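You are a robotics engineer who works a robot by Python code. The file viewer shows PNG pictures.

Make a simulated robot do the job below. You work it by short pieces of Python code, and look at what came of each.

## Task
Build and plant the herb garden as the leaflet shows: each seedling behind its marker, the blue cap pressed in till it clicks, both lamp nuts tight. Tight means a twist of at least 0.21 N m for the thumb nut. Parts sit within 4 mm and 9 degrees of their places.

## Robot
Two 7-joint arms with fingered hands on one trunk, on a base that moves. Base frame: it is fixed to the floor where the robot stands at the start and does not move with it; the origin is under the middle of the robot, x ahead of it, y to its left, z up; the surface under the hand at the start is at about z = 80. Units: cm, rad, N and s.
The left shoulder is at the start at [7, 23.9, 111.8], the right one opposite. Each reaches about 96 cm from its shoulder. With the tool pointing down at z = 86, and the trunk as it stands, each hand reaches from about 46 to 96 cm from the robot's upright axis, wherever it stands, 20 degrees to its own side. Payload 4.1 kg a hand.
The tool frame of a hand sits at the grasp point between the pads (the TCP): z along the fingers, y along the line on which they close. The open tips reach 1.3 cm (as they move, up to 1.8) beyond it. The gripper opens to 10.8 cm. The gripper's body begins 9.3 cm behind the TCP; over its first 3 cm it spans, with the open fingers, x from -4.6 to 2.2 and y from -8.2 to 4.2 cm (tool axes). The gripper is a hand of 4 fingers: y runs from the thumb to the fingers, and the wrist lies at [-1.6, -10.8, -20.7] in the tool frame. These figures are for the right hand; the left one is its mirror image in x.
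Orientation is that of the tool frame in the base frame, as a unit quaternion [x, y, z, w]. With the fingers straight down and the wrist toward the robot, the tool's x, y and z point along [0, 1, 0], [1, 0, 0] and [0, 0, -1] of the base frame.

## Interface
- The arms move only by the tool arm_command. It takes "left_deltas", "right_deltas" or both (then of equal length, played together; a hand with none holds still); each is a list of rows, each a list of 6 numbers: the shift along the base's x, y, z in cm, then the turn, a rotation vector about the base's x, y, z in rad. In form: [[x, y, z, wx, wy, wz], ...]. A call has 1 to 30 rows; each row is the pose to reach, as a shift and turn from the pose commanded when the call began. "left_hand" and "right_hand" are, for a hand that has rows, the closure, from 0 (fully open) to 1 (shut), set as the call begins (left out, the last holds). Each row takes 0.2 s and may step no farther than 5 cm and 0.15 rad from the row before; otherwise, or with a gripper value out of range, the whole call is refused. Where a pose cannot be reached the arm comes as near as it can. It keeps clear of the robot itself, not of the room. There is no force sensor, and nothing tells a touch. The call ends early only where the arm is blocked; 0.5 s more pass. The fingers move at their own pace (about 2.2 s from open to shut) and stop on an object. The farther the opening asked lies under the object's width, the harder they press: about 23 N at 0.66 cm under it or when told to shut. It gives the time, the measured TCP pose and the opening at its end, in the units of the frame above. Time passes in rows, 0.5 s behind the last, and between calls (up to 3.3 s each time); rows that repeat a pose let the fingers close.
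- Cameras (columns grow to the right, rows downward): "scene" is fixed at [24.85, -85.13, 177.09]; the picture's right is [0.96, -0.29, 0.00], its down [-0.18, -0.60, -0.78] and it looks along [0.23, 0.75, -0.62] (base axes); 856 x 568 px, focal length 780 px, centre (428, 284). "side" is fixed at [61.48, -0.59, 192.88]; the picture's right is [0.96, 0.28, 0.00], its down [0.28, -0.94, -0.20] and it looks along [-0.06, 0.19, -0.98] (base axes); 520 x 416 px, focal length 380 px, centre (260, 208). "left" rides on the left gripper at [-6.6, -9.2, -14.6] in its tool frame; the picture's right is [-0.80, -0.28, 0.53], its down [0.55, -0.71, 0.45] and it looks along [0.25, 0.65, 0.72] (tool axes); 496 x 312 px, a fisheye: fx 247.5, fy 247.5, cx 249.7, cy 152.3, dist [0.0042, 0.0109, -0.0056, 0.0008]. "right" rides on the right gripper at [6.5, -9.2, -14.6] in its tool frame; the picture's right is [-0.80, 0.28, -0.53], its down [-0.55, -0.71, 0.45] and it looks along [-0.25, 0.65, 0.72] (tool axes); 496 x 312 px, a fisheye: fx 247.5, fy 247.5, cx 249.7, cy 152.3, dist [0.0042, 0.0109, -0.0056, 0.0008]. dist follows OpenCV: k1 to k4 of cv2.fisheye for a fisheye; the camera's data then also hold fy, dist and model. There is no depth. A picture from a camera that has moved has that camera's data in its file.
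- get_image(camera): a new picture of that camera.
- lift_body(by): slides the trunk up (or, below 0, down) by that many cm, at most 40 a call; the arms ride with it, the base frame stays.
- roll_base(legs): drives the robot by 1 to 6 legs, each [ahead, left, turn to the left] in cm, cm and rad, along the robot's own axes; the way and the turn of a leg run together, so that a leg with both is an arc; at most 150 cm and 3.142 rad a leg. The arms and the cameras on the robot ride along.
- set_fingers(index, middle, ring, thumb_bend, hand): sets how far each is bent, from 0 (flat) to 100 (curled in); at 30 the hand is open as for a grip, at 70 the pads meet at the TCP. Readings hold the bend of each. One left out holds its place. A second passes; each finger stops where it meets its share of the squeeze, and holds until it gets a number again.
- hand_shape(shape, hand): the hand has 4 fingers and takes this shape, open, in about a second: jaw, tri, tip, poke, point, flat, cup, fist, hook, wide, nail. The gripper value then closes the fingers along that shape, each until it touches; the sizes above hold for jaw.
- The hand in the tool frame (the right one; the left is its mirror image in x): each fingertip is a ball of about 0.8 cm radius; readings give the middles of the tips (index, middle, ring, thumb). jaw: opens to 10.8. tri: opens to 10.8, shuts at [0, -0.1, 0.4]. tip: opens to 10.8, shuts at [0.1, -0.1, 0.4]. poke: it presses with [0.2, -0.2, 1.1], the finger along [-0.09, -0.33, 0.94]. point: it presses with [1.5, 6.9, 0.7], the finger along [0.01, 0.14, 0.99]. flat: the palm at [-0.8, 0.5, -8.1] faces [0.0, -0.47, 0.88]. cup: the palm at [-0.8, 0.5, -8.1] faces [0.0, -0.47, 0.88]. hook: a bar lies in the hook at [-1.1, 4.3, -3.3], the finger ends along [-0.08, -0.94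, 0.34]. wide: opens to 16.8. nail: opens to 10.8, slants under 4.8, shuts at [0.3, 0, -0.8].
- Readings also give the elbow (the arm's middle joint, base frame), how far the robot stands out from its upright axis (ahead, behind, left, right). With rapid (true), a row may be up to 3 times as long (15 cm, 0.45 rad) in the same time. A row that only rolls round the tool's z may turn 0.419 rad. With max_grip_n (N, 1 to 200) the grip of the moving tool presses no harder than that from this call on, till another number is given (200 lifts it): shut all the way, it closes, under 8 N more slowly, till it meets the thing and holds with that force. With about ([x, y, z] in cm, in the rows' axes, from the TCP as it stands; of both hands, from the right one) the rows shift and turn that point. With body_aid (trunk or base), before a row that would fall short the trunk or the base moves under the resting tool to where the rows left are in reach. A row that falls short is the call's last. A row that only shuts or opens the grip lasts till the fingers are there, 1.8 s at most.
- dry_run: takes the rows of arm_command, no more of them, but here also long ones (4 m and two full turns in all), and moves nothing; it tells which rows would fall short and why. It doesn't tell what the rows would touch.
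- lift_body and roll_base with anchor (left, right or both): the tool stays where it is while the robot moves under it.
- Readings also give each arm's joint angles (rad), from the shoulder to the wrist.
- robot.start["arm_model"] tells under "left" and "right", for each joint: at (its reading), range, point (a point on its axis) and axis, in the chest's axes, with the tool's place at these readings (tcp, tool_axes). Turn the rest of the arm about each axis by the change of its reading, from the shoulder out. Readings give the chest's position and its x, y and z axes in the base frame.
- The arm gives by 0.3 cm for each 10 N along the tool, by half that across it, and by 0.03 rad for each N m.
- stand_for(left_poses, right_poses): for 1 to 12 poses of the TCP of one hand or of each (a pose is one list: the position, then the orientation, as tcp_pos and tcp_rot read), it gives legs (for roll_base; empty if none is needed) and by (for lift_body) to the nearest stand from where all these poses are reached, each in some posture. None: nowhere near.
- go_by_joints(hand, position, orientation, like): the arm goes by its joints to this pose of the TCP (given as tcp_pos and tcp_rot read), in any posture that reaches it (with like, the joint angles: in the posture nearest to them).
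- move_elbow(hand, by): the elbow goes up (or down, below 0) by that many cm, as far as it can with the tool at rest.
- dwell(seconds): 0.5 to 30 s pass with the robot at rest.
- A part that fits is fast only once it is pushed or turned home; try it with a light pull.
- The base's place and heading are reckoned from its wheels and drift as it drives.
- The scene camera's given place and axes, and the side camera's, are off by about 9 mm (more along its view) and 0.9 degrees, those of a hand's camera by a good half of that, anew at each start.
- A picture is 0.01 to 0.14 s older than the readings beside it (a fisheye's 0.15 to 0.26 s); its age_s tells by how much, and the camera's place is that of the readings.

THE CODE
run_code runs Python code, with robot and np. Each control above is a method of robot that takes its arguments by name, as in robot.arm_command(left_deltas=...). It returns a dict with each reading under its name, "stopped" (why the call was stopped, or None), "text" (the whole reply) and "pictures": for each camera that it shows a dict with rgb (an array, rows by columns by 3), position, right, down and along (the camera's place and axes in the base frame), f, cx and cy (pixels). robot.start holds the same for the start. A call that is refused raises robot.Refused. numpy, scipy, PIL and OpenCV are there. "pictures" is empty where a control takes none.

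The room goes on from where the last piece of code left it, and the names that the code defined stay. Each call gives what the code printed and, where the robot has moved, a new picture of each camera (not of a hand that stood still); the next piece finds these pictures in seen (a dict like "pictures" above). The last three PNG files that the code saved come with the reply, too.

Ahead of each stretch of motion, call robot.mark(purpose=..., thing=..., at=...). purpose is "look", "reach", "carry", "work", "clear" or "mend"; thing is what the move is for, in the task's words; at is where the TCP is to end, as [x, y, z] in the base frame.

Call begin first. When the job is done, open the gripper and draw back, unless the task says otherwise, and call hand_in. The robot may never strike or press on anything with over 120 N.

Request:
begin()

```text
The code runs in /workdir/runs/start0.
time: 0.0
left_tcp_pos: [47.99, 47.5, 107.24]
left_tcp_rot: [0.707, 0.707, 0.0, -0.001]
left_opening: 10.76
left_shape: jaw
left_bend: [30.0, 30.0, 30.0, 30.0]
left_fingertips: [[-0.95, 6.1, 0.37], [1.04, 6.27, 0.39], [2.82, 6.24, 0.05], [0.66, -6.09, 0.17]]
left_joint angles: [-0.016, 1.536, 0.517, 2.278, 1.456, -1.475, 0.689]
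left_elbow: [9.59, 62.29, 112.14]
right_tcp_pos: [62.49, 4.59, 107.84]
right_tcp_rot: [0.707, 0.707, -0.002, 0.0]
right_opening: 10.79
right_shape: jaw
right_bend: [30.0, 30.0, 30.0, 30.0]
right_fingertips: [[0.79, 6.08, 0.36], [-0.99, 6.16, 0.39], [-2.75, 6.18, 0.07], [-0.69, -6.02, 0.11]]
right_joint angles: [1.703, 0.602, -1.049, 1.539, -1.991, 1.651, -1.915]
right_elbow: [46.12, -29.81, 123.02]
trunk travel left (down, up): [-62.5, 31.5]
robot x, y, heading: [0.12, -0.32, -0.004]
stands out: [70.7, 28.9, 69.7, 36.5]
chest position: [0.29, 0.22, 111.77]
chest axes: [[1.0, 0.0, -0.0035], [0.0, 1.0, -0.002], [0.0035, 0.002, 1.0]]
at 0 s; pictures: scene, right, left, side
```

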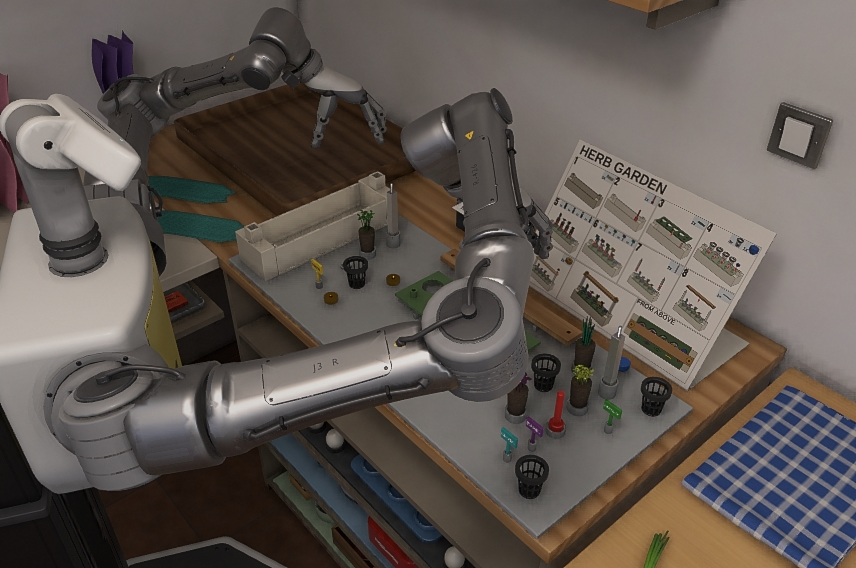

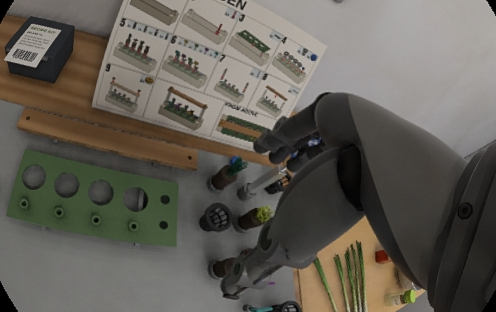

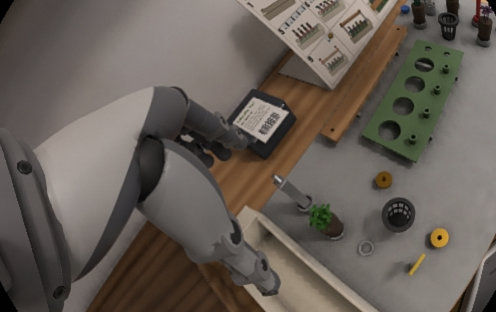

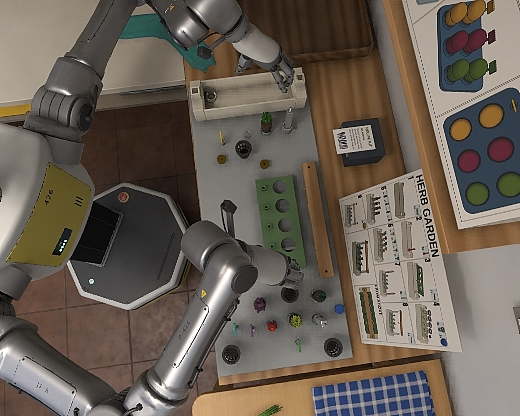

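```python
from PIL import Image
import cv2, json
P=robot.start['pictures']
for k,v in P.items():
    print(k,{a:(b if a!='rgb' else b.shape) for a,b in v.items()})
def crop(p,box,s,name):
    im=Image.fromarray(p['rgb'] if isinstance(p,dict) else p).crop(box)
    im=im.resize((int(im.width*s),int(im.height*s)),Image.LANCZOS); im.save(name)
crop(P['scene'],(520,130,790,400),4,'a.png')
crop(P['right'],(80,0,340,170),4,'b.png')
crop(P['side'],(320,160,480,360),5,'c.png')
print(robot.start['arm_model'])
print([k for k in robot.start])
```

```text
scene {'position': array([ 24.85, -85.13, 177.09]), 'right': array([ 0.9566, -0.2913,  0.    ]), 'down': array([-0.1814, -0.5958, -0.7824]), 'along': array([ 0.2279,  0.7485, -0.6228]), 'f': 780.3, 'cx': 428.0, 'cy': 284.0, 'age_s': 0.025, 'rgb': (568, 856, 3)}
right {'position': array([ 53.37,  11.13, 122.5 ]), 'right': array([ 0.2851, -0.7968,  0.5327]), 'down': array([-0.7064, -0.5504, -0.4452]), 'along': array([ 0.6478, -0.2494, -0.7198]), 'f': 247.5, 'cx': 249.7, 'cy': 152.3, 'fy': 247.5, 'dist': array([ 0.0042,  0.0109, -0.0056,  0.0008]), 'model': 'fisheye', 'age_s': 0.203, 'rgb': (312, 496, 3)}
left {'position': array([ 38.86,  40.94, 121.83]), 'right': array([-0.2842, -0.7979, -0.5316]), 'down': array([-0.7052,  0.5496, -0.4478]), 'along': array([ 0.6495,  0.2476, -0.7189]), 'f': 247.5, 'cx': 249.7, 'cy': 152.3, 'fy': 247.5, 'dist': array([ 0.0042,  0.0109, -0.0056,  0.0008]), 'model': 'fisheye', 'age_s': 0.237, 'rgb': (312, 496, 3)}
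side {'position': array([ 61.48,  -0.59, 192.88]), 'right': array([0.9597, 0.2811, 0.    ]), 'down': array([ 0.2756, -0.941 , -0.1963]), 'along': array([-0.0552,  0.1884, -0.9805]), 'f': 379.7, 'cx': 260.0, 'cy': 208.0, 'age_s': 0.026, 'rgb': (416, 520, 3)}
{'left': {'at': [-0.01571, 1.53659, 0.51574, 2.27748, 1.45543, -1.47498, 0.68871], 'range': [[-1.15192, 2.96706], [-0.40143, 2.56563], [-2.56563, 2.56563], [0.03491, 2.51327], [-2.86234, 2.86234], [-2.00713, 2.00713], [-3.00197, 3.00197]], 'point': [[6.61, 16.35, 0.09], [6.57, 23.7, 0.1], [6.51, 35.18, -0.27], [9.14, 62.04, 0.39], [17.99, 57.78, 5.4], [36.3, 48.58, 16.65], [39.64, 48.59, 12.27]], 'axis': [[0.001, -0.9548, -0.2974], [0.9999, 0.0047, -0.0115], [0.005, -0.9995, 0.0322], [0.4833, -0.0257, -0.8751], [-0.6691, 0.6338, -0.3882], [-0.5052, -0.7709, -0.3879], [-0.6066, -0.0026, 0.795]], 'slides': [False, False, False, False, False, False, False], 'tcp': [47.25, 47.02, -3.99], 'tool_axes': [[-0.0002, 1.0, 0.0031], [1.0, 0.0001, 0.006], [0.006, 0.0031, -1.0]]}, 'right': {'at': [1.70362, 0.60179, -1.04824, 1.53868, -1.99229, 1.65073, -1.91428], 'range': [[-1.15192, 2.96706], [-0.40143, 2.56563], [-2.56563, 2.56563], [0.03491, 2.51327], [-2.86234, 2.86234], [-2.00713, 2.00713], [-3.00197, 3.00197]], 'point': [[6.61, -16.79, 0.02], [8.75, -23.42, 2.37], [19.62, -26.26, 4.8], [45.56, -29.9, 11.29], [50.83, -20.86, 14.78], [50.86, 2.39, 17.13], [54.19, 2.41, 12.75]], 'axis': [[-0.001, -0.9559, 0.2936], [0.1357, -0.2911, -0.947], [0.9457, -0.247, 0.2114], [-0.2651, -0.2091, 0.9413], [0.2186, 0.9377, 0.2699], [-0.7485, 0.3386, -0.5701], [0.6066, 0.0023, -0.795]], 'slides': [False, False, False, False, False, False, False], 'tcp': [61.8, 4.07, -3.5], 'tool_axes': [[0.0001, 1.0, 0.003], [1.0, -0.0001, 0.006], [0.006, 0.003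, -1.0]]}}
['stopped', 'text', 'time', 'left_tcp_pos', 'left_tcp_rot', 'left_opening', 'left_shape', 'left_bend', 'left_fingertips', 'left_joint angles', 'left_elbow', 'right_tcp_pos', 'right_tcp_rot', 'right_opening', 'right_shape', 'right_bend', 'right_fingertips', 'right_joint angles', 'right_elbow', 'trunk travel left (down, up)', 'robot x, y, heading', 'stands out', 'chest position', 'chest axes', 'pictures', 'arm_model']
at 0 s; pictures: a.png, b.png, c.png
```

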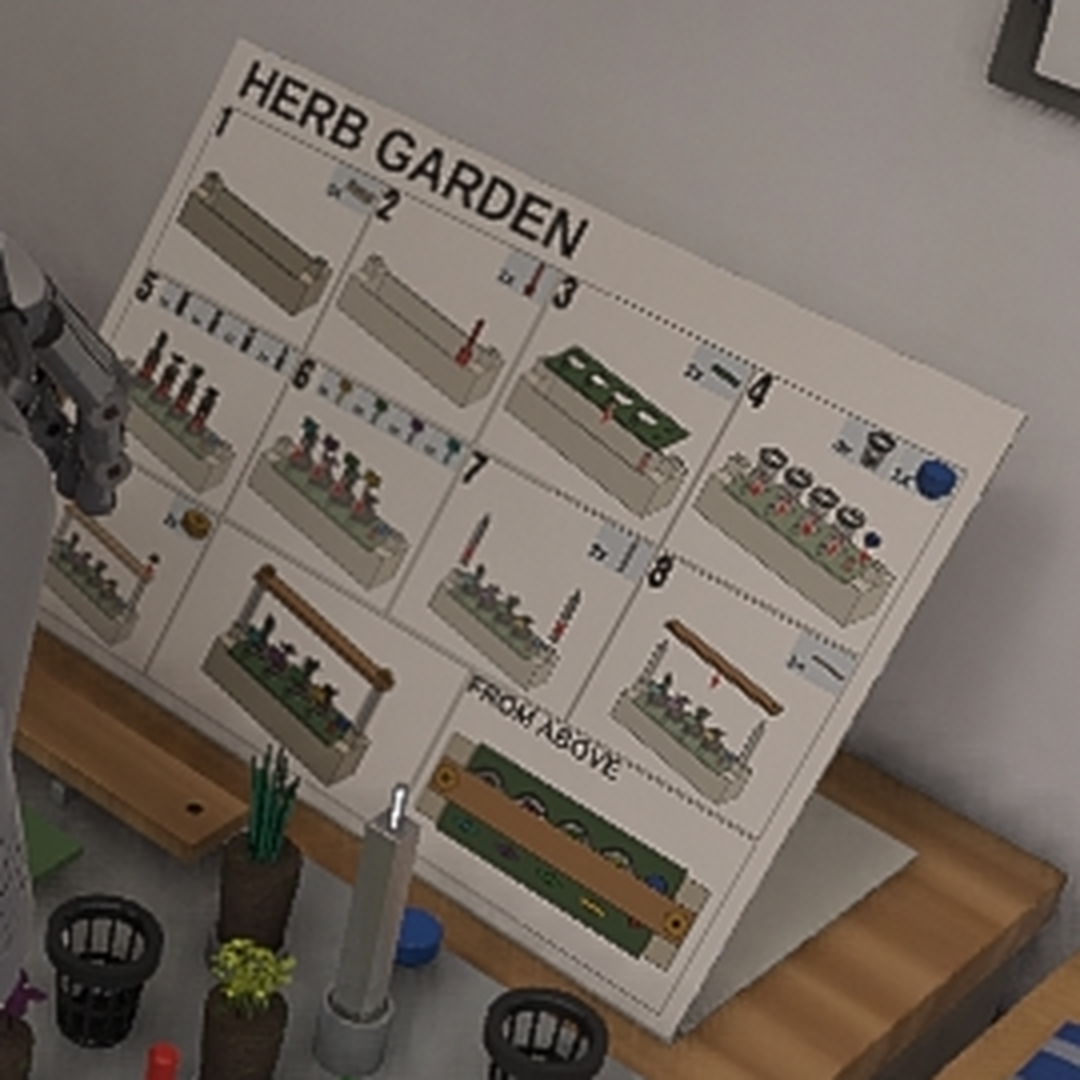

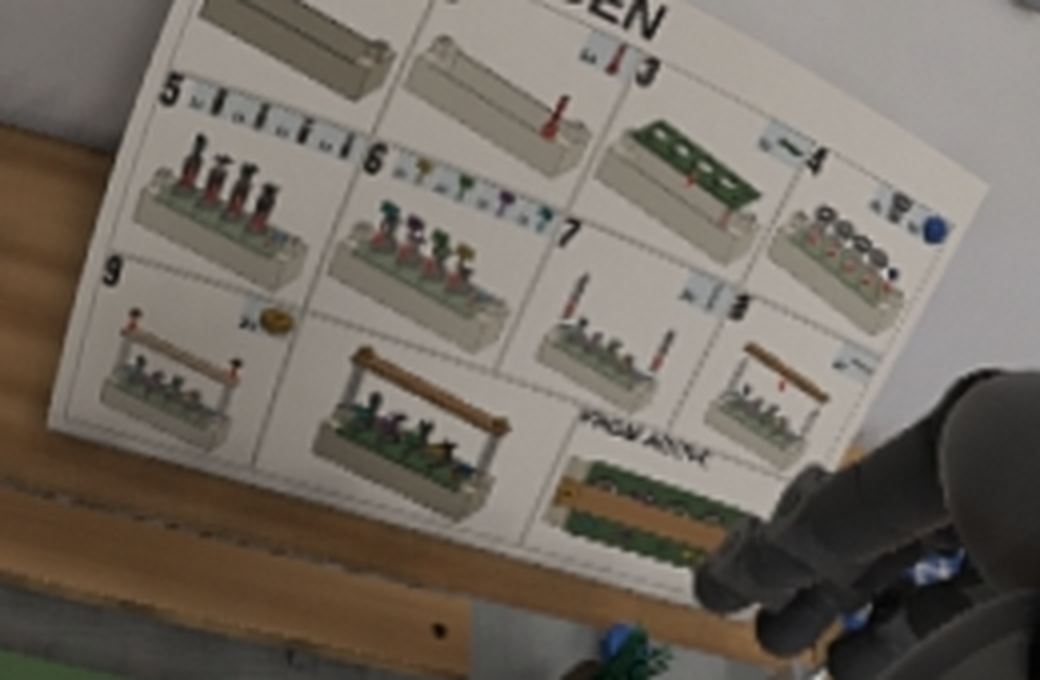

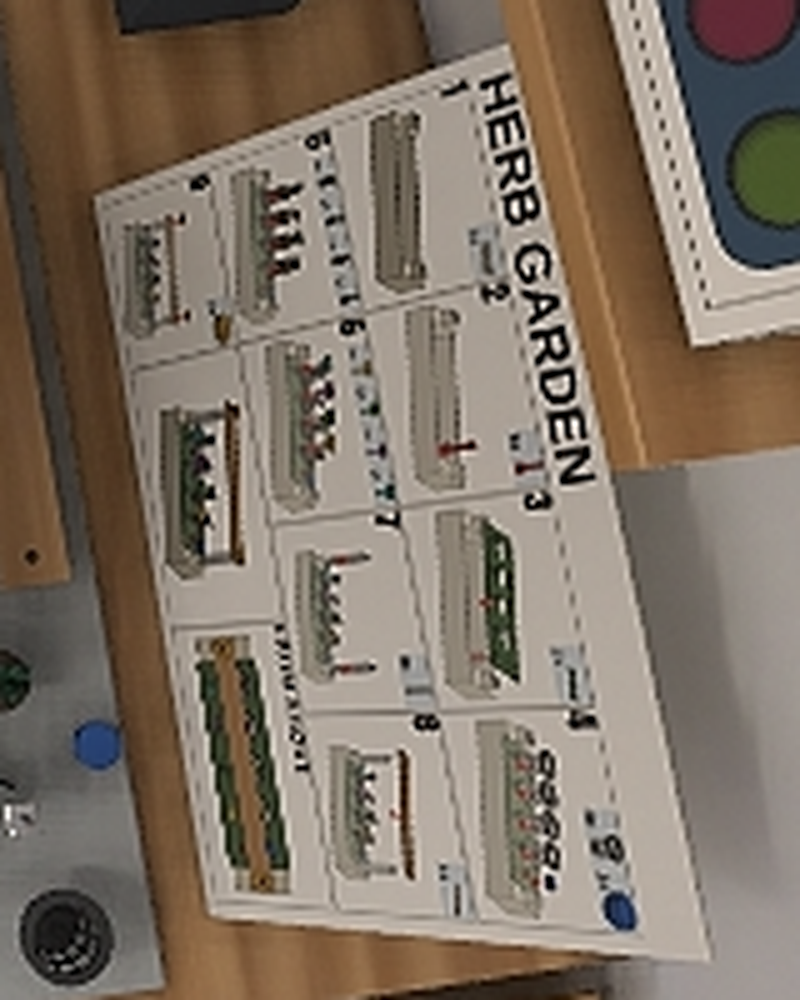

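```python
crop(P['scene'],(470,300,700,520),5,'a.png')
crop(P['scene'],(220,150,470,340),5,'b.png')
crop(P['side'],(180,50,370,390),4,'c.png')
```

```text
at 0 s; pictures: a.png, b.png, c.png
```

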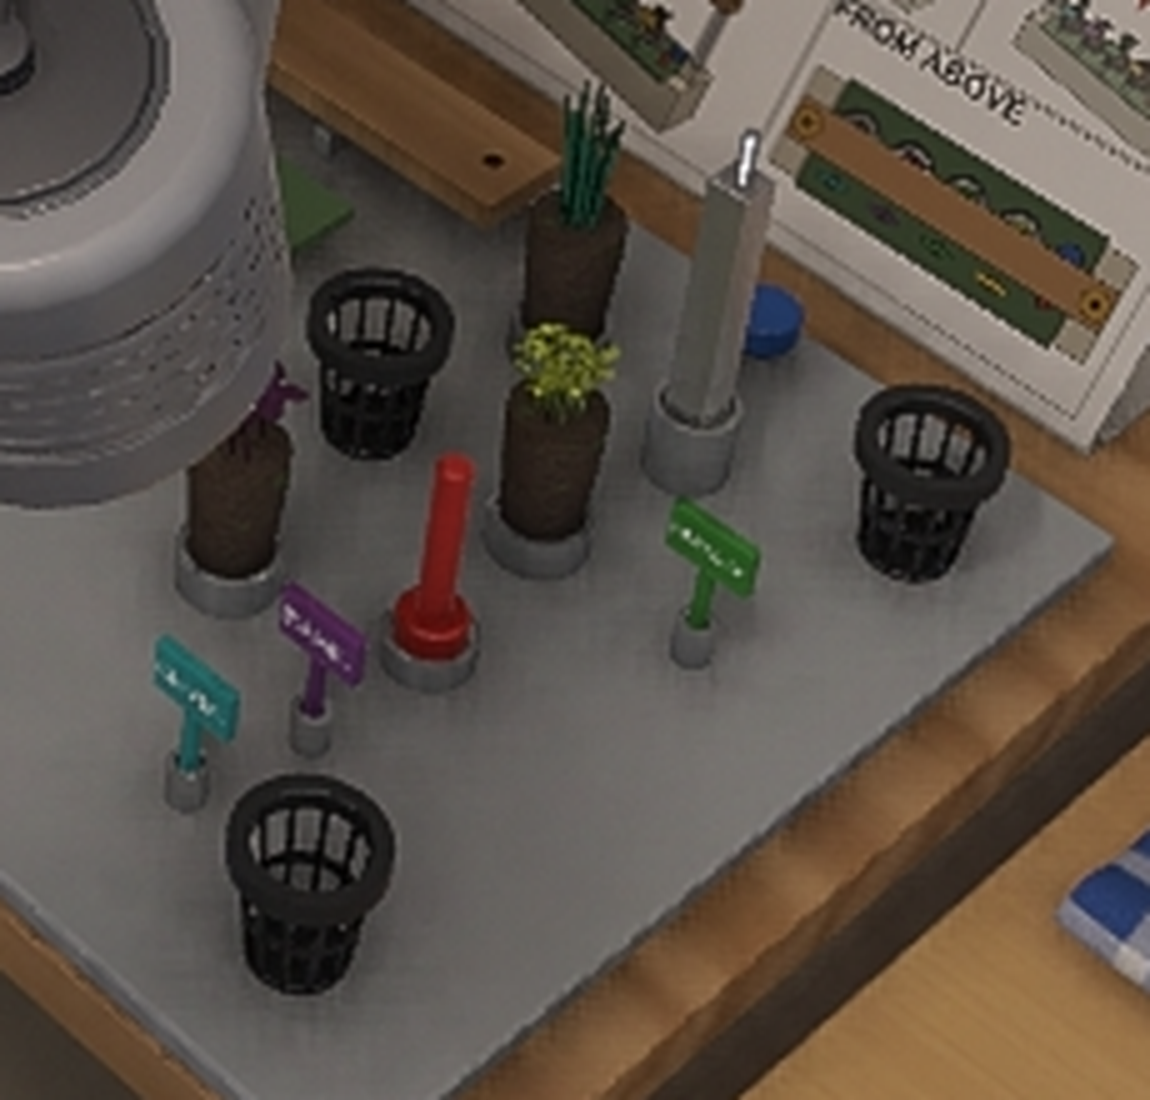

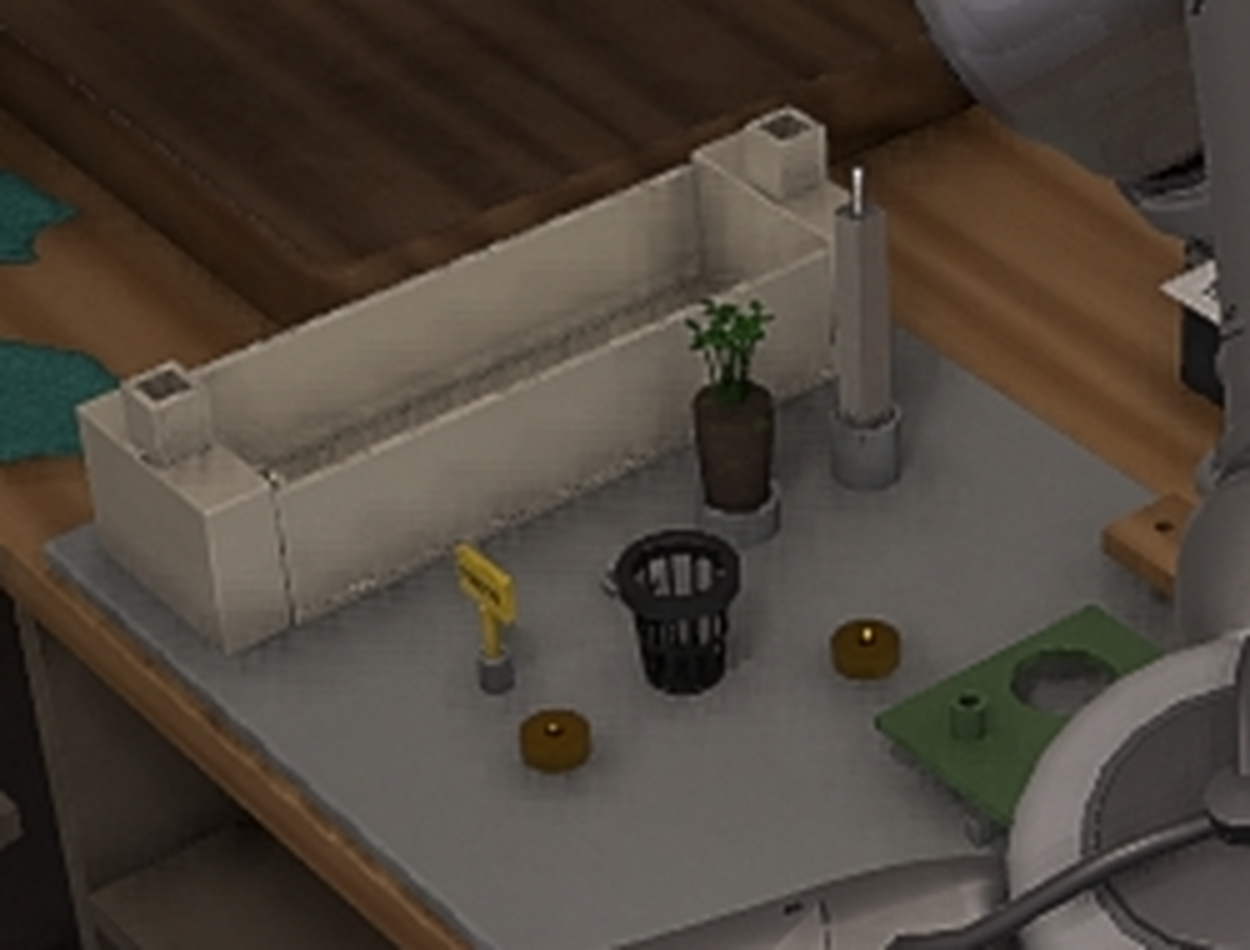

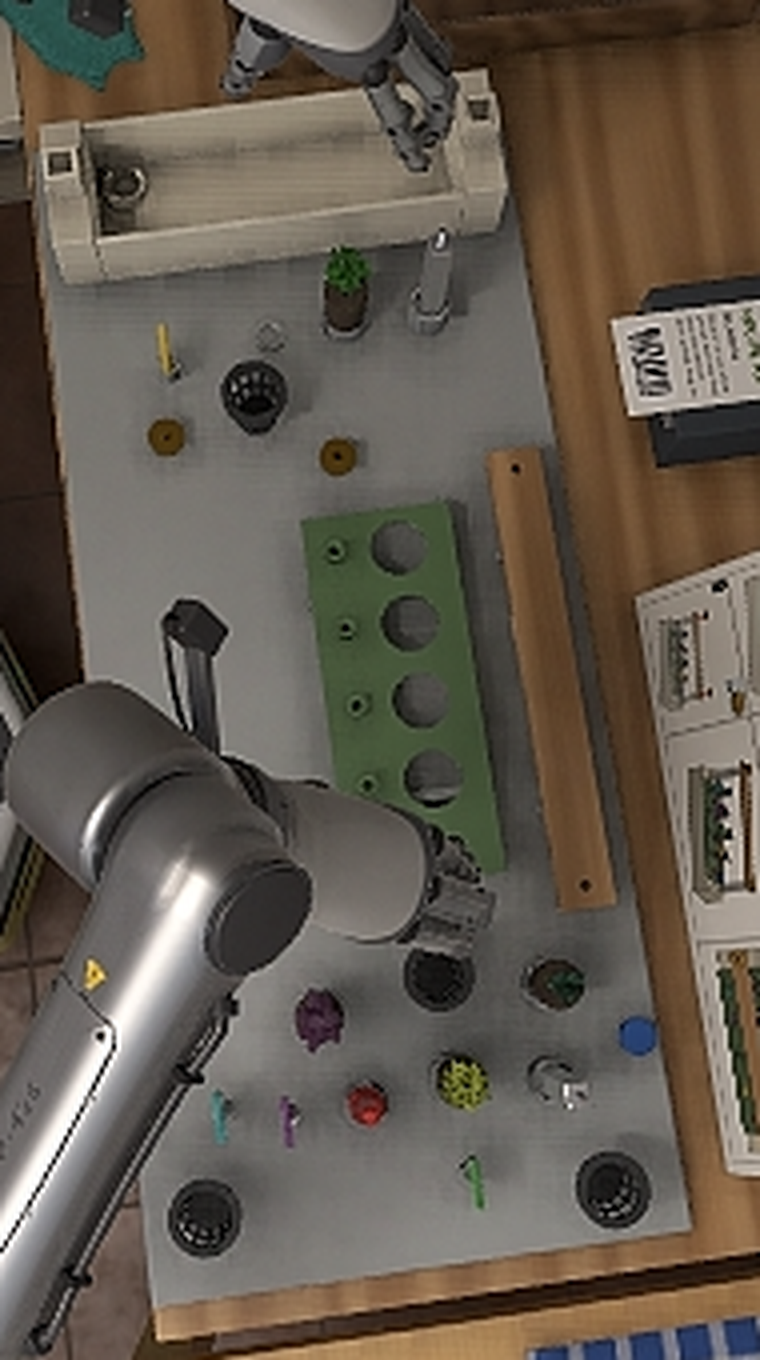

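```python
crop(P['left'],(200,0,496,312),4,'a.png')
crop(P['right'],(0,90,320,312),4,'b.png')
src=np.float32([[579.5,139.5],[776.5,233.5],[688,390],[510,283]])
W,H=1500,1100
M=cv2.getPerspectiveTransform(src,np.float32([[0,0],[W,0],[W,H],[0,H]]))
Image.fromarray(cv2.warpPerspective(P['scene']['rgb'],M,(W,H),flags=cv2.INTER_CUBIC)).save('c.png')
```

```text
at 0 s; pictures: a.png, b.png, c.png
```

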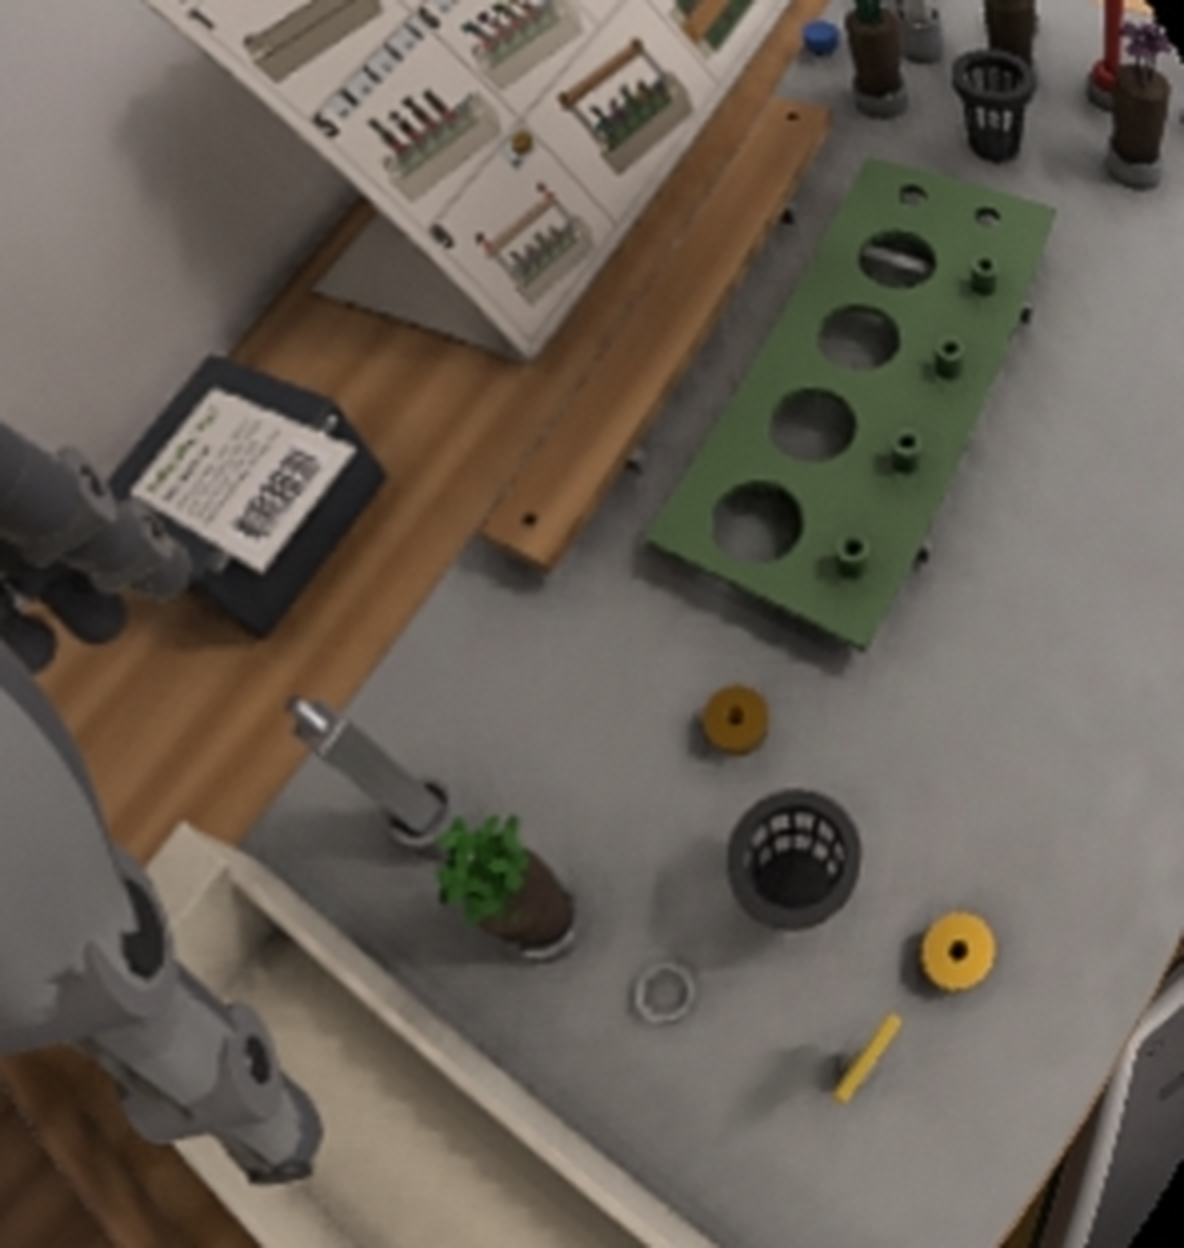

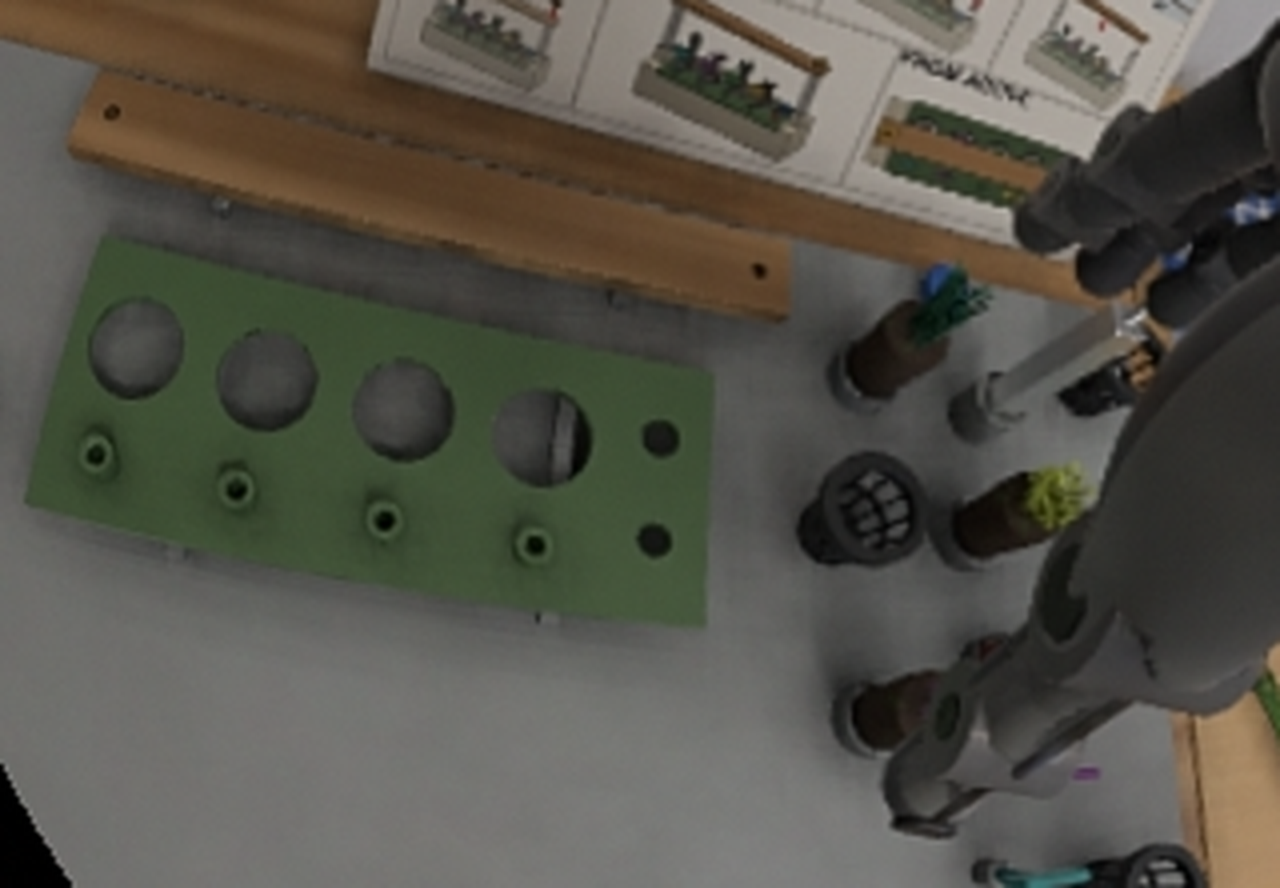

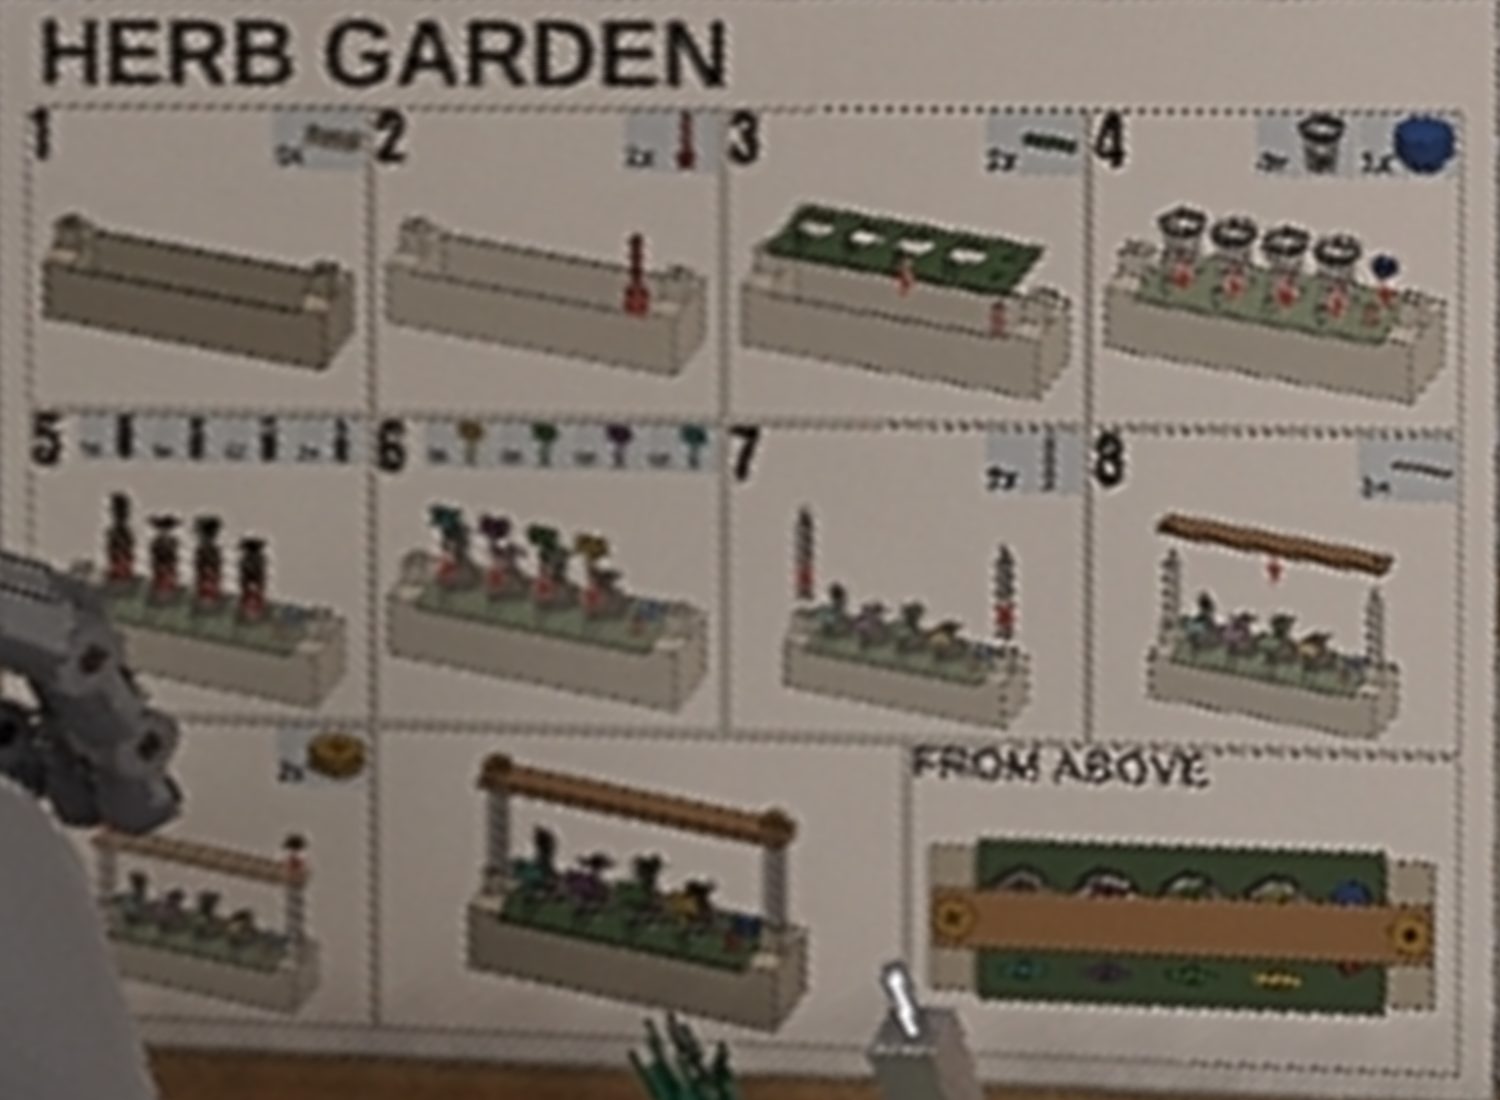

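```python
from scipy.spatial.transform import Rotation as Rot
from scipy.optimize import least_squares
from PIL import ImageDraw
np.set_printoptions(precision=2,suppress=True,linewidth=160)
def camR(p): 
    R=np.array([p['right'],p['down'],p['along']],float)
    u,s,vt=np.linalg.svd(R); return u@vt
def proj(p,X):
    X=np.asarray(X,float); c=(X-np.asarray(p['position']))@camR(p).T
    if p.get('model')=='fisheye':
        r=np.hypot(c[...,0],c[...,1]); th=np.arctan2(r,c[...,2]); k=p['dist']
        td=th*(1+k[0]*th**2+k[1]*th**4+k[2]*th**6+k[3]*th**8); s=td/np.maximum(r,1e-9)
        return np.stack([p['cx']+p['f']*s*c[...,0],p['cy']+p['fy']*s*c[...,1]],-1)
    return np.stack([p['cx']+p['f']*c[...,0]/c[...,2],p['cy']+p['f']*c[...,1]/c[...,2]],-1)
def ray(p,uv):
    uv=np.asarray(uv,float); x=(uv[...,0]-p['cx'])/p['f']; y=(uv[...,1]-p['cy'])/p['f']
    if p.get('model')=='fisheye':
        td=np.hypot(x,y); th=td.copy(); k=p['dist']
        for i in range(10): th=td/(1+k[0]*th**2+k[1]*th**4+k[2]*th**6+k[3]*th**8)
        s=np.sin(th)/np.maximum(td,1e-9); d=np.stack([x*s,y*s,np.cos(th)],-1)
    else:
        d=np.stack([x,y,np.ones_like(x)],-1); d/=np.linalg.norm(d,axis=-1,keepdims=True)
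    return d@camR(p)
def onz(p,uv,z):
    d=ray(p,uv); o=np.asarray(p['position']); return o+d*((z-o[2])/d[...,2])[...,None]
def tri(obs):
    A=np.zeros((3,3)); b=np.zeros(3)
    for p,uv in obs:
        d=ray(p,uv); M=np.eye(3)-np.outer(d,d); A+=M; b+=M@np.asarray(p['position'])
    X=np.linalg.solve(A,b); return X,[np.round(proj(p,X)-uv,1) for p,uv in obs]
def ortho(p,x0,x1,y0,y1,z,s=20,grid=5):
    # picture: up = +x, left = +y ; pixel coords continuous (corner origin)
    xs=x1-(np.arange(int((x1-x0)*s))+.5)/s; ys=y1-(np.arange(int((y1-y0)*s))+.5)/s
    Y,X=np.meshgrid(ys,xs); uv=proj(p,np.stack([X,Y,np.full_like(X,z)],-1))-0.5
    im=cv2.remap(p['rgb'],uv[...,0].astype('f4'),uv[...,1].astype('f4'),cv2.INTER_CUBIC)
    im=Image.fromarray(im); d=ImageDraw.Draw(im)
    if grid:
        for x in np.arange(np.ceil(x0/grid)*grid,x1,grid):
            d.text((2,(x1-x)*s-5),'%g'%x,fill=(255,255,0))
            for y in np.arange(np.ceil(y0/grid)*grid,y1,grid):
                u,v=(y1-y)*s,(x1-x)*s; d.line([u-2,v,u+2,v],fill=(0,255,255)); d.line([u,v-2,u,v+2],fill=(0,255,255))
        for y in np.arange(np.ceil(y0/grid)*grid,y1,grid): d.text(((y1-y)*s-6,2),'%g'%y,fill=(255,255,0))
    return im
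ortho(P['side'],30,100,-35,65,80,14).save('a.png')
ortho(P['scene'],30,100,-35,65,80,14).save('b.png')
ortho(P['left'],30,100,-35,65,80,14).save('c.png')
```

```text
at 0 s; pictures: a.png, b.png, c.png
```

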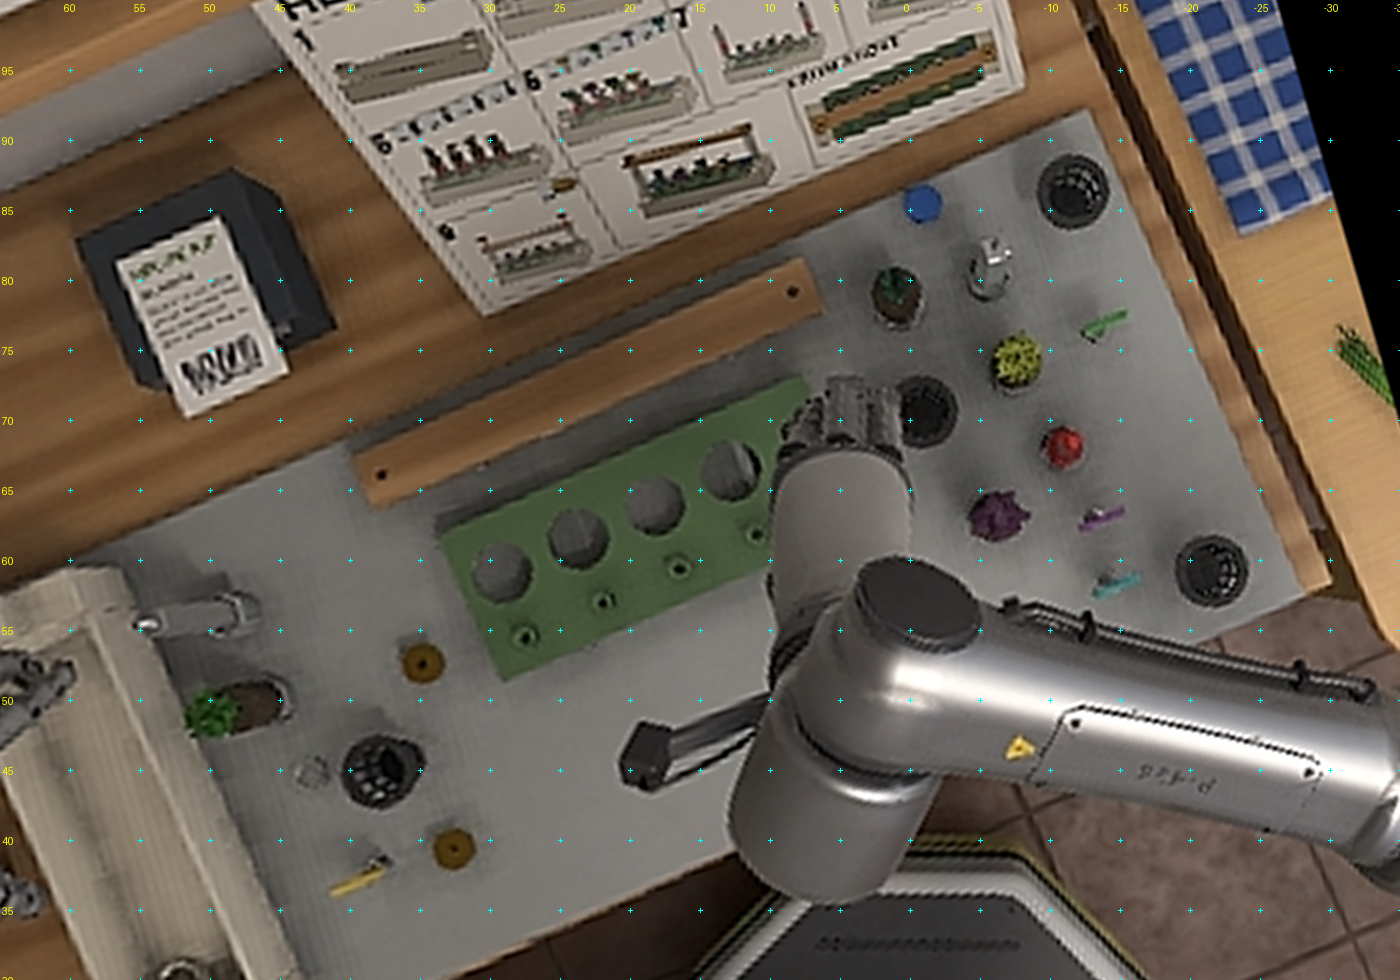

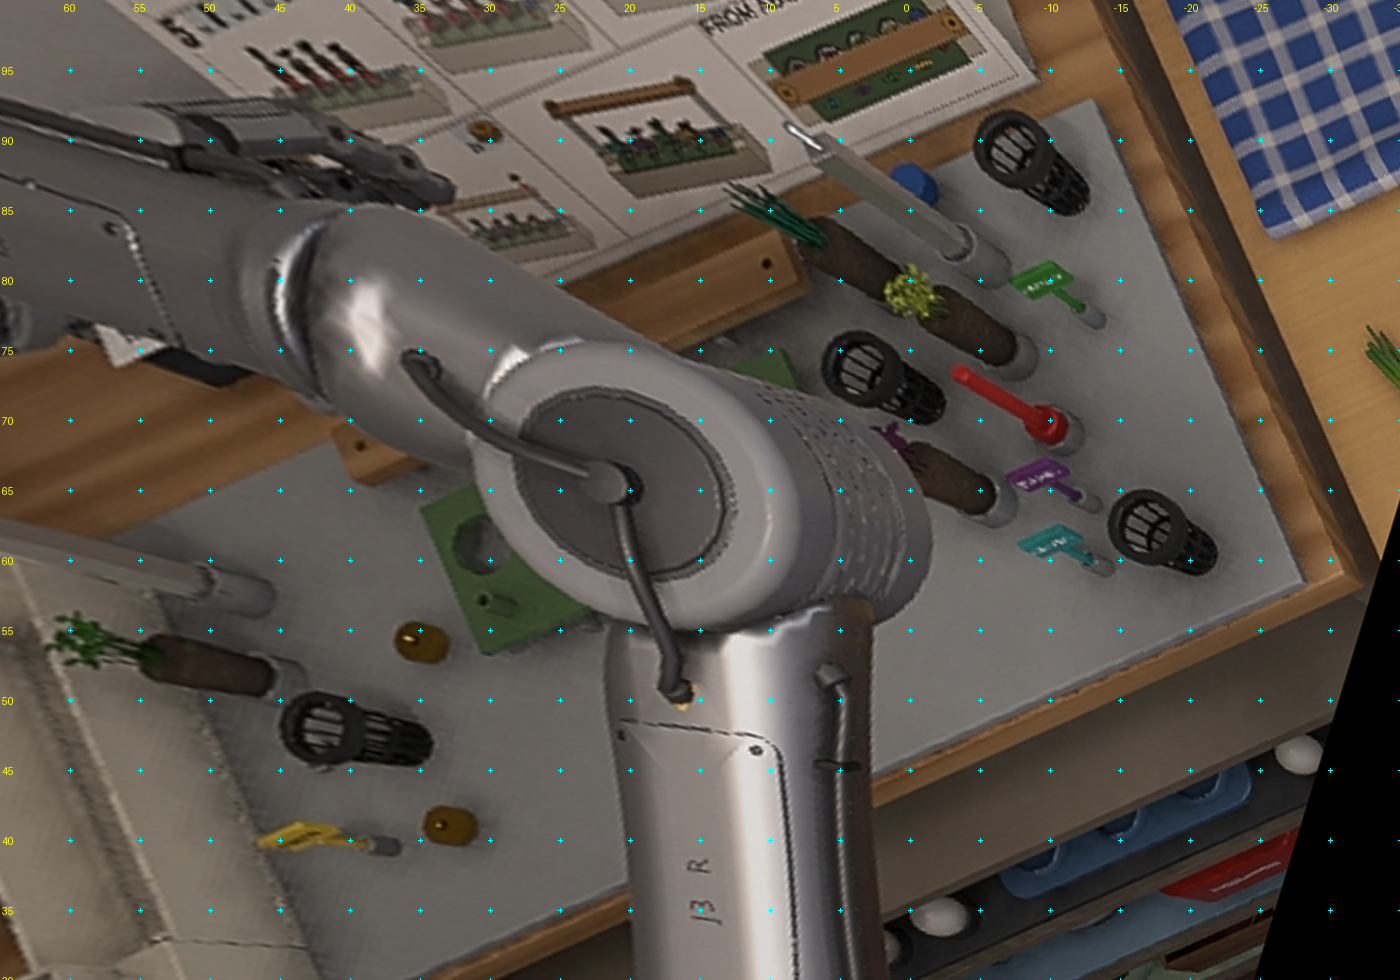

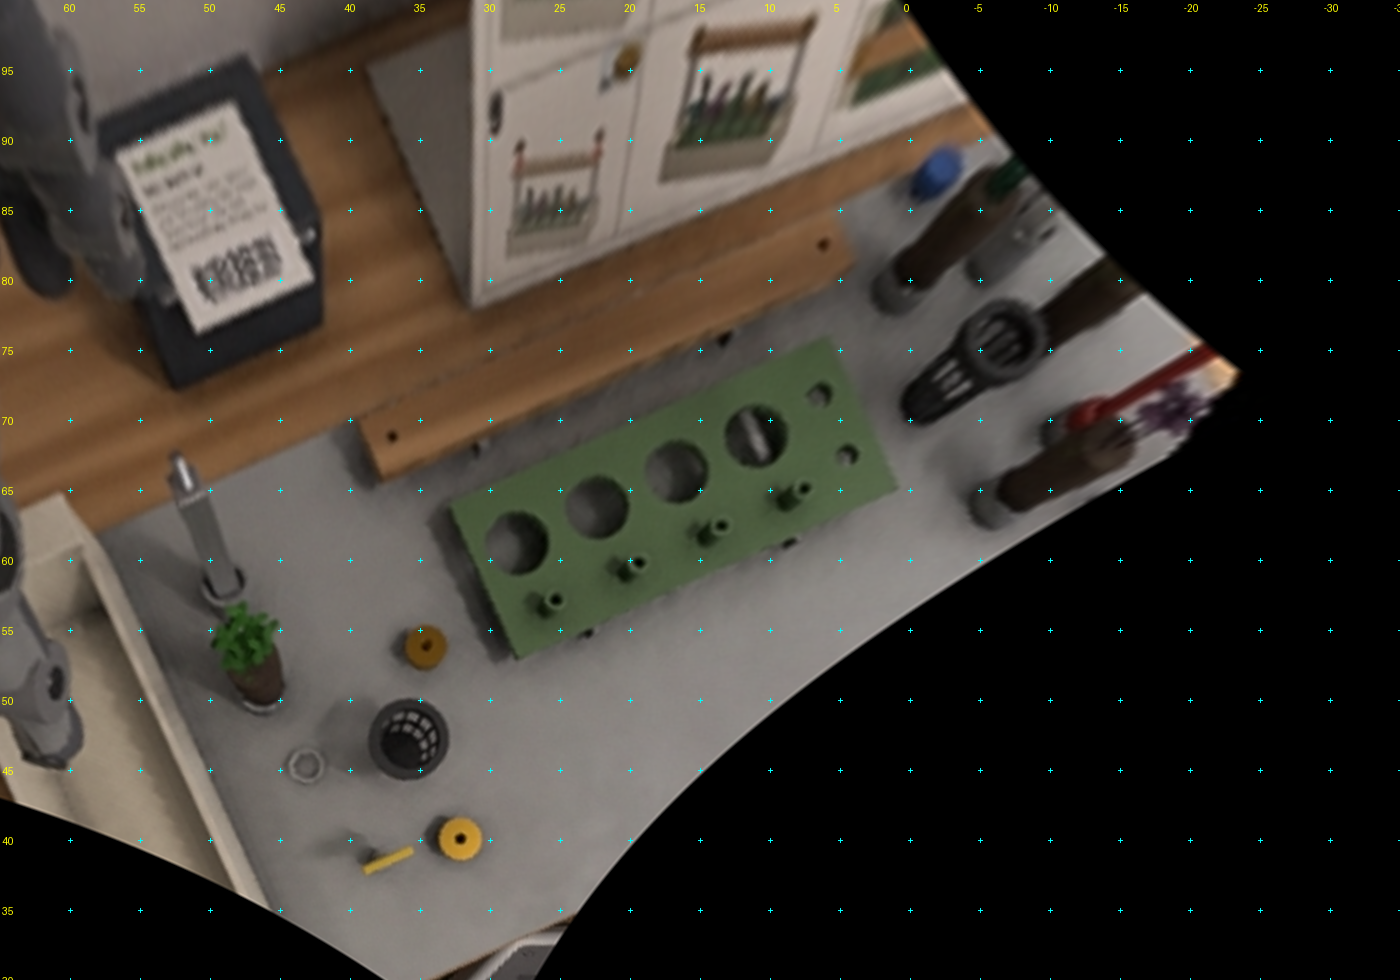

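```python
def conv(o,s,d): return {k:np.array(o)+np.array(v)/s for k,v in d.items()}
O0={}
O0['scene']={**conv((470,300),5,dict(lampR=(492,160),postR=(752,134),cap=(772,312),flo=(454,465),matBR=(1112,540),potA=(381,322),potB=(932,440),potC=(310,842),dBR=(353,212))),
 **conv((220,150),5,dict(nut1=(866,637),nut2=(555,729),potD=(678,568),postL=(857,170),lampL=(1163,526),dFL=(876,722),dBL=(1093,605),s1=(968,703),tN=(160,383),tF=(785,126)))}
O0['scene']['matFR']=np.array([537.5,536.5])
O0['side']=conv((180,50),4,dict(lampL=(516,468),lampR=(585,885),nut1=(338,456),nut2=(166,437),potD=(254,393),postL=(442,236),dFL=(302,521),dBL=(448,503),dBR=(505,869),s1=(335,550),s2=(346,628),s3=(357,705),s4=(368,784),h1=(398,547),h2=(410,623),h3=(421,699),h4=(433,777),cap=(637,1036),potB=(613,1189),potC=(205,1218),potA=(439,976),flo=(367,1106),postR=(573,1094),matBR=(690,1229),matFR=(157,1307),tN=(61,162),tF=(480,108),ring=(271,335)))
O0['left']=conv((200,0),4,dict(lampL=(529,519),lampR=(792,116),nut1=(736,716),nut2=(958,950),potD=(794,858),postL=(300,705),dFL=(864,650),dBL=(647,541),dBR=(870,158),dFR=(1056,210),s1=(853,547),s2=(907,441),s3=(951,348),s4=(985,263),h1=(757,521),h2=(813,424),h3=(859,337),h4=(898,259),hc=(913,195),hf=(987,215),ring=(663,992),potA=(993,72),cap=(821,35),lfBL=(530,362)))
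O0['right']=conv((0,90),4,dict(lampL=(112,112),lampR=(759,270),dFL=(26,502),dBL=(106,237),dBR=(714,372),dFR=(706,626),s1=(96,454),s2=(236,488),s3=(384,520),s4=(535,546),h1=(136,347),h2=(267,379),h3=(403,409),h4=(542,437),hc=(660,438),hf=(654,540),potA=(873,508),lfBL=(368,68)))
def corr(p,c):
    # c: 3 shift (camera axes, cm), 3 rot (camera axes, rad)
    R=camR(p); q=dict(p); q['position']=np.asarray(p['position'])+np.asarray(c[:3])@R
    R2=Rot.from_rotvec(c[3:6]).as_matrix().T@R
    q['right'],q['down'],q['along']=R2; return q
cams=['scene','side','left','right']
names=sorted({k for c in cams for k in O0[c]})
X0=np.array([tri([(P[c],O0[c][k]) for c in cams if k in O0[c]])[0] for k in names])
def res(v):
    C=v[:24].reshape(4,6); X=v[24:].reshape(-1,3); r=[]
    for i,c in enumerate(cams):
        q=corr(P[c],C[i]); ks=list(O0[c])
        r.append(((proj(q,X[[names.index(k) for k in ks]])-np.array([O0[c][k] for k in ks]))/0.35).ravel())
        sc=1 if i<2 else 0.55
        r.append(C[i]/(np.array([.5,.5,.9,.009,.009,.009])*sc))
    return np.concatenate(r)
s=least_squares(res,np.r_[np.zeros(24),X0.ravel()],loss='soft_l1')
C=s.x[:24].reshape(4,6); X=s.x[24:].reshape(-1,3)
CAL={c:C[i].copy() for i,c in enumerate(cams)}
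print(C*np.array([1,1,1,57.3,57.3,57.3]), np.sqrt(np.mean(s.fun**2)))
L0=dict(zip(names,X))
a=np.radians(23); RT=np.array([[np.cos(a),np.sin(a),0],[-np.sin(a),np.cos(a),0],[0,0,1]])
for k in names: print(k,L0[k],RT@L0[k])
```

```text
[[-0.36 -0.05 -0.02  0.38 -0.25 -0.22]
 [ 0.54  0.23 -0.26  0.25 -0.1   0.  ]
 [ 0.16  0.02 -0.08  0.27  0.21 -0.01]
 [-0.06 -0.1  -0.14  0.13 -0.14 -0.04]] 0.7964138257485919
cap [85.22 -0.61 82.6 ] [ 78.21 -33.86  82.6 ]
dBL [61.99 33.09 83.07] [69.99  6.24 83.07]
dBR [73.17  7.86 83.13] [ 70.43 -21.35  83.13]
dFL [51.82 28.63 82.99] [58.88  6.11 82.99]
dFR [63.12  3.21 83.02] [ 59.36 -21.71  83.02]
flo [68.28 -9.93 89.39] [ 58.97 -35.82  89.39]
h1 [59.38 28.63 83.29] [65.84  3.16 83.29]
h2 [61.75 23.33 83.25] [65.96 -2.65 83.25]
h3 [64.08 18.08 83.25] [66.05 -8.39 83.25]
h4 [66.43 12.77 83.22] [ 66.13 -14.2   83.22]
hc [69.2   8.52 83.23] [ 67.03 -19.2   83.23]
hf [65.19  6.75 83.34] [ 62.64 -19.26  83.34]
lampL [66.2  36.92 83.58] [75.36  8.12 83.58]
lampR [78.83  8.5  83.59] [ 75.88 -22.97  83.59]
lfBL [77.83 30.82 79.95] [83.69 -2.04 79.95]
matBR [ 92.02 -12.21  81.08] [ 79.93 -47.2   81.08]
matFR [ 57.85 -27.52  81.06] [ 42.5  -47.93  81.06]
nut1 [52.96 34.51 82.45] [62.24 11.08 82.45]
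nut2 [39.98 32.31 82.46] [49.43 14.12 82.46]
postL [56.4  47.6  95.77] [70.52 21.78 95.77]
postR [79.87 -5.09 96.01] [ 71.53 -35.89  96.01]
potA [70.32 -0.47 86.19] [ 64.54 -27.91  86.19]
potB [ 85.13 -10.68  86.3 ] [ 74.19 -43.1   86.3 ]
potC [ 59.59 -20.08  86.51] [ 47.01 -41.77  86.51]
potD [45.92 36.24 86.14] [56.43 15.42 86.14]
ring [45.09 42.74 81.58] [58.21 21.72 81.58]
s1 [55.   26.68 84.71] [61.06  3.07 84.71]
s2 [57.37 21.39 84.79] [61.16 -2.73 84.79]
s3 [59.68 16.11 84.74] [61.23 -8.49 84.74]
s4 [62.04 10.81 84.85] [ 61.33 -14.28  84.85]
tF [56.31 60.72 90.56] [75.56 33.89 90.56]
tN [27.86 47.76 90.86] [44.31 33.08 90.86]
at 0 s; pictures: none, as the robot has not moved
```

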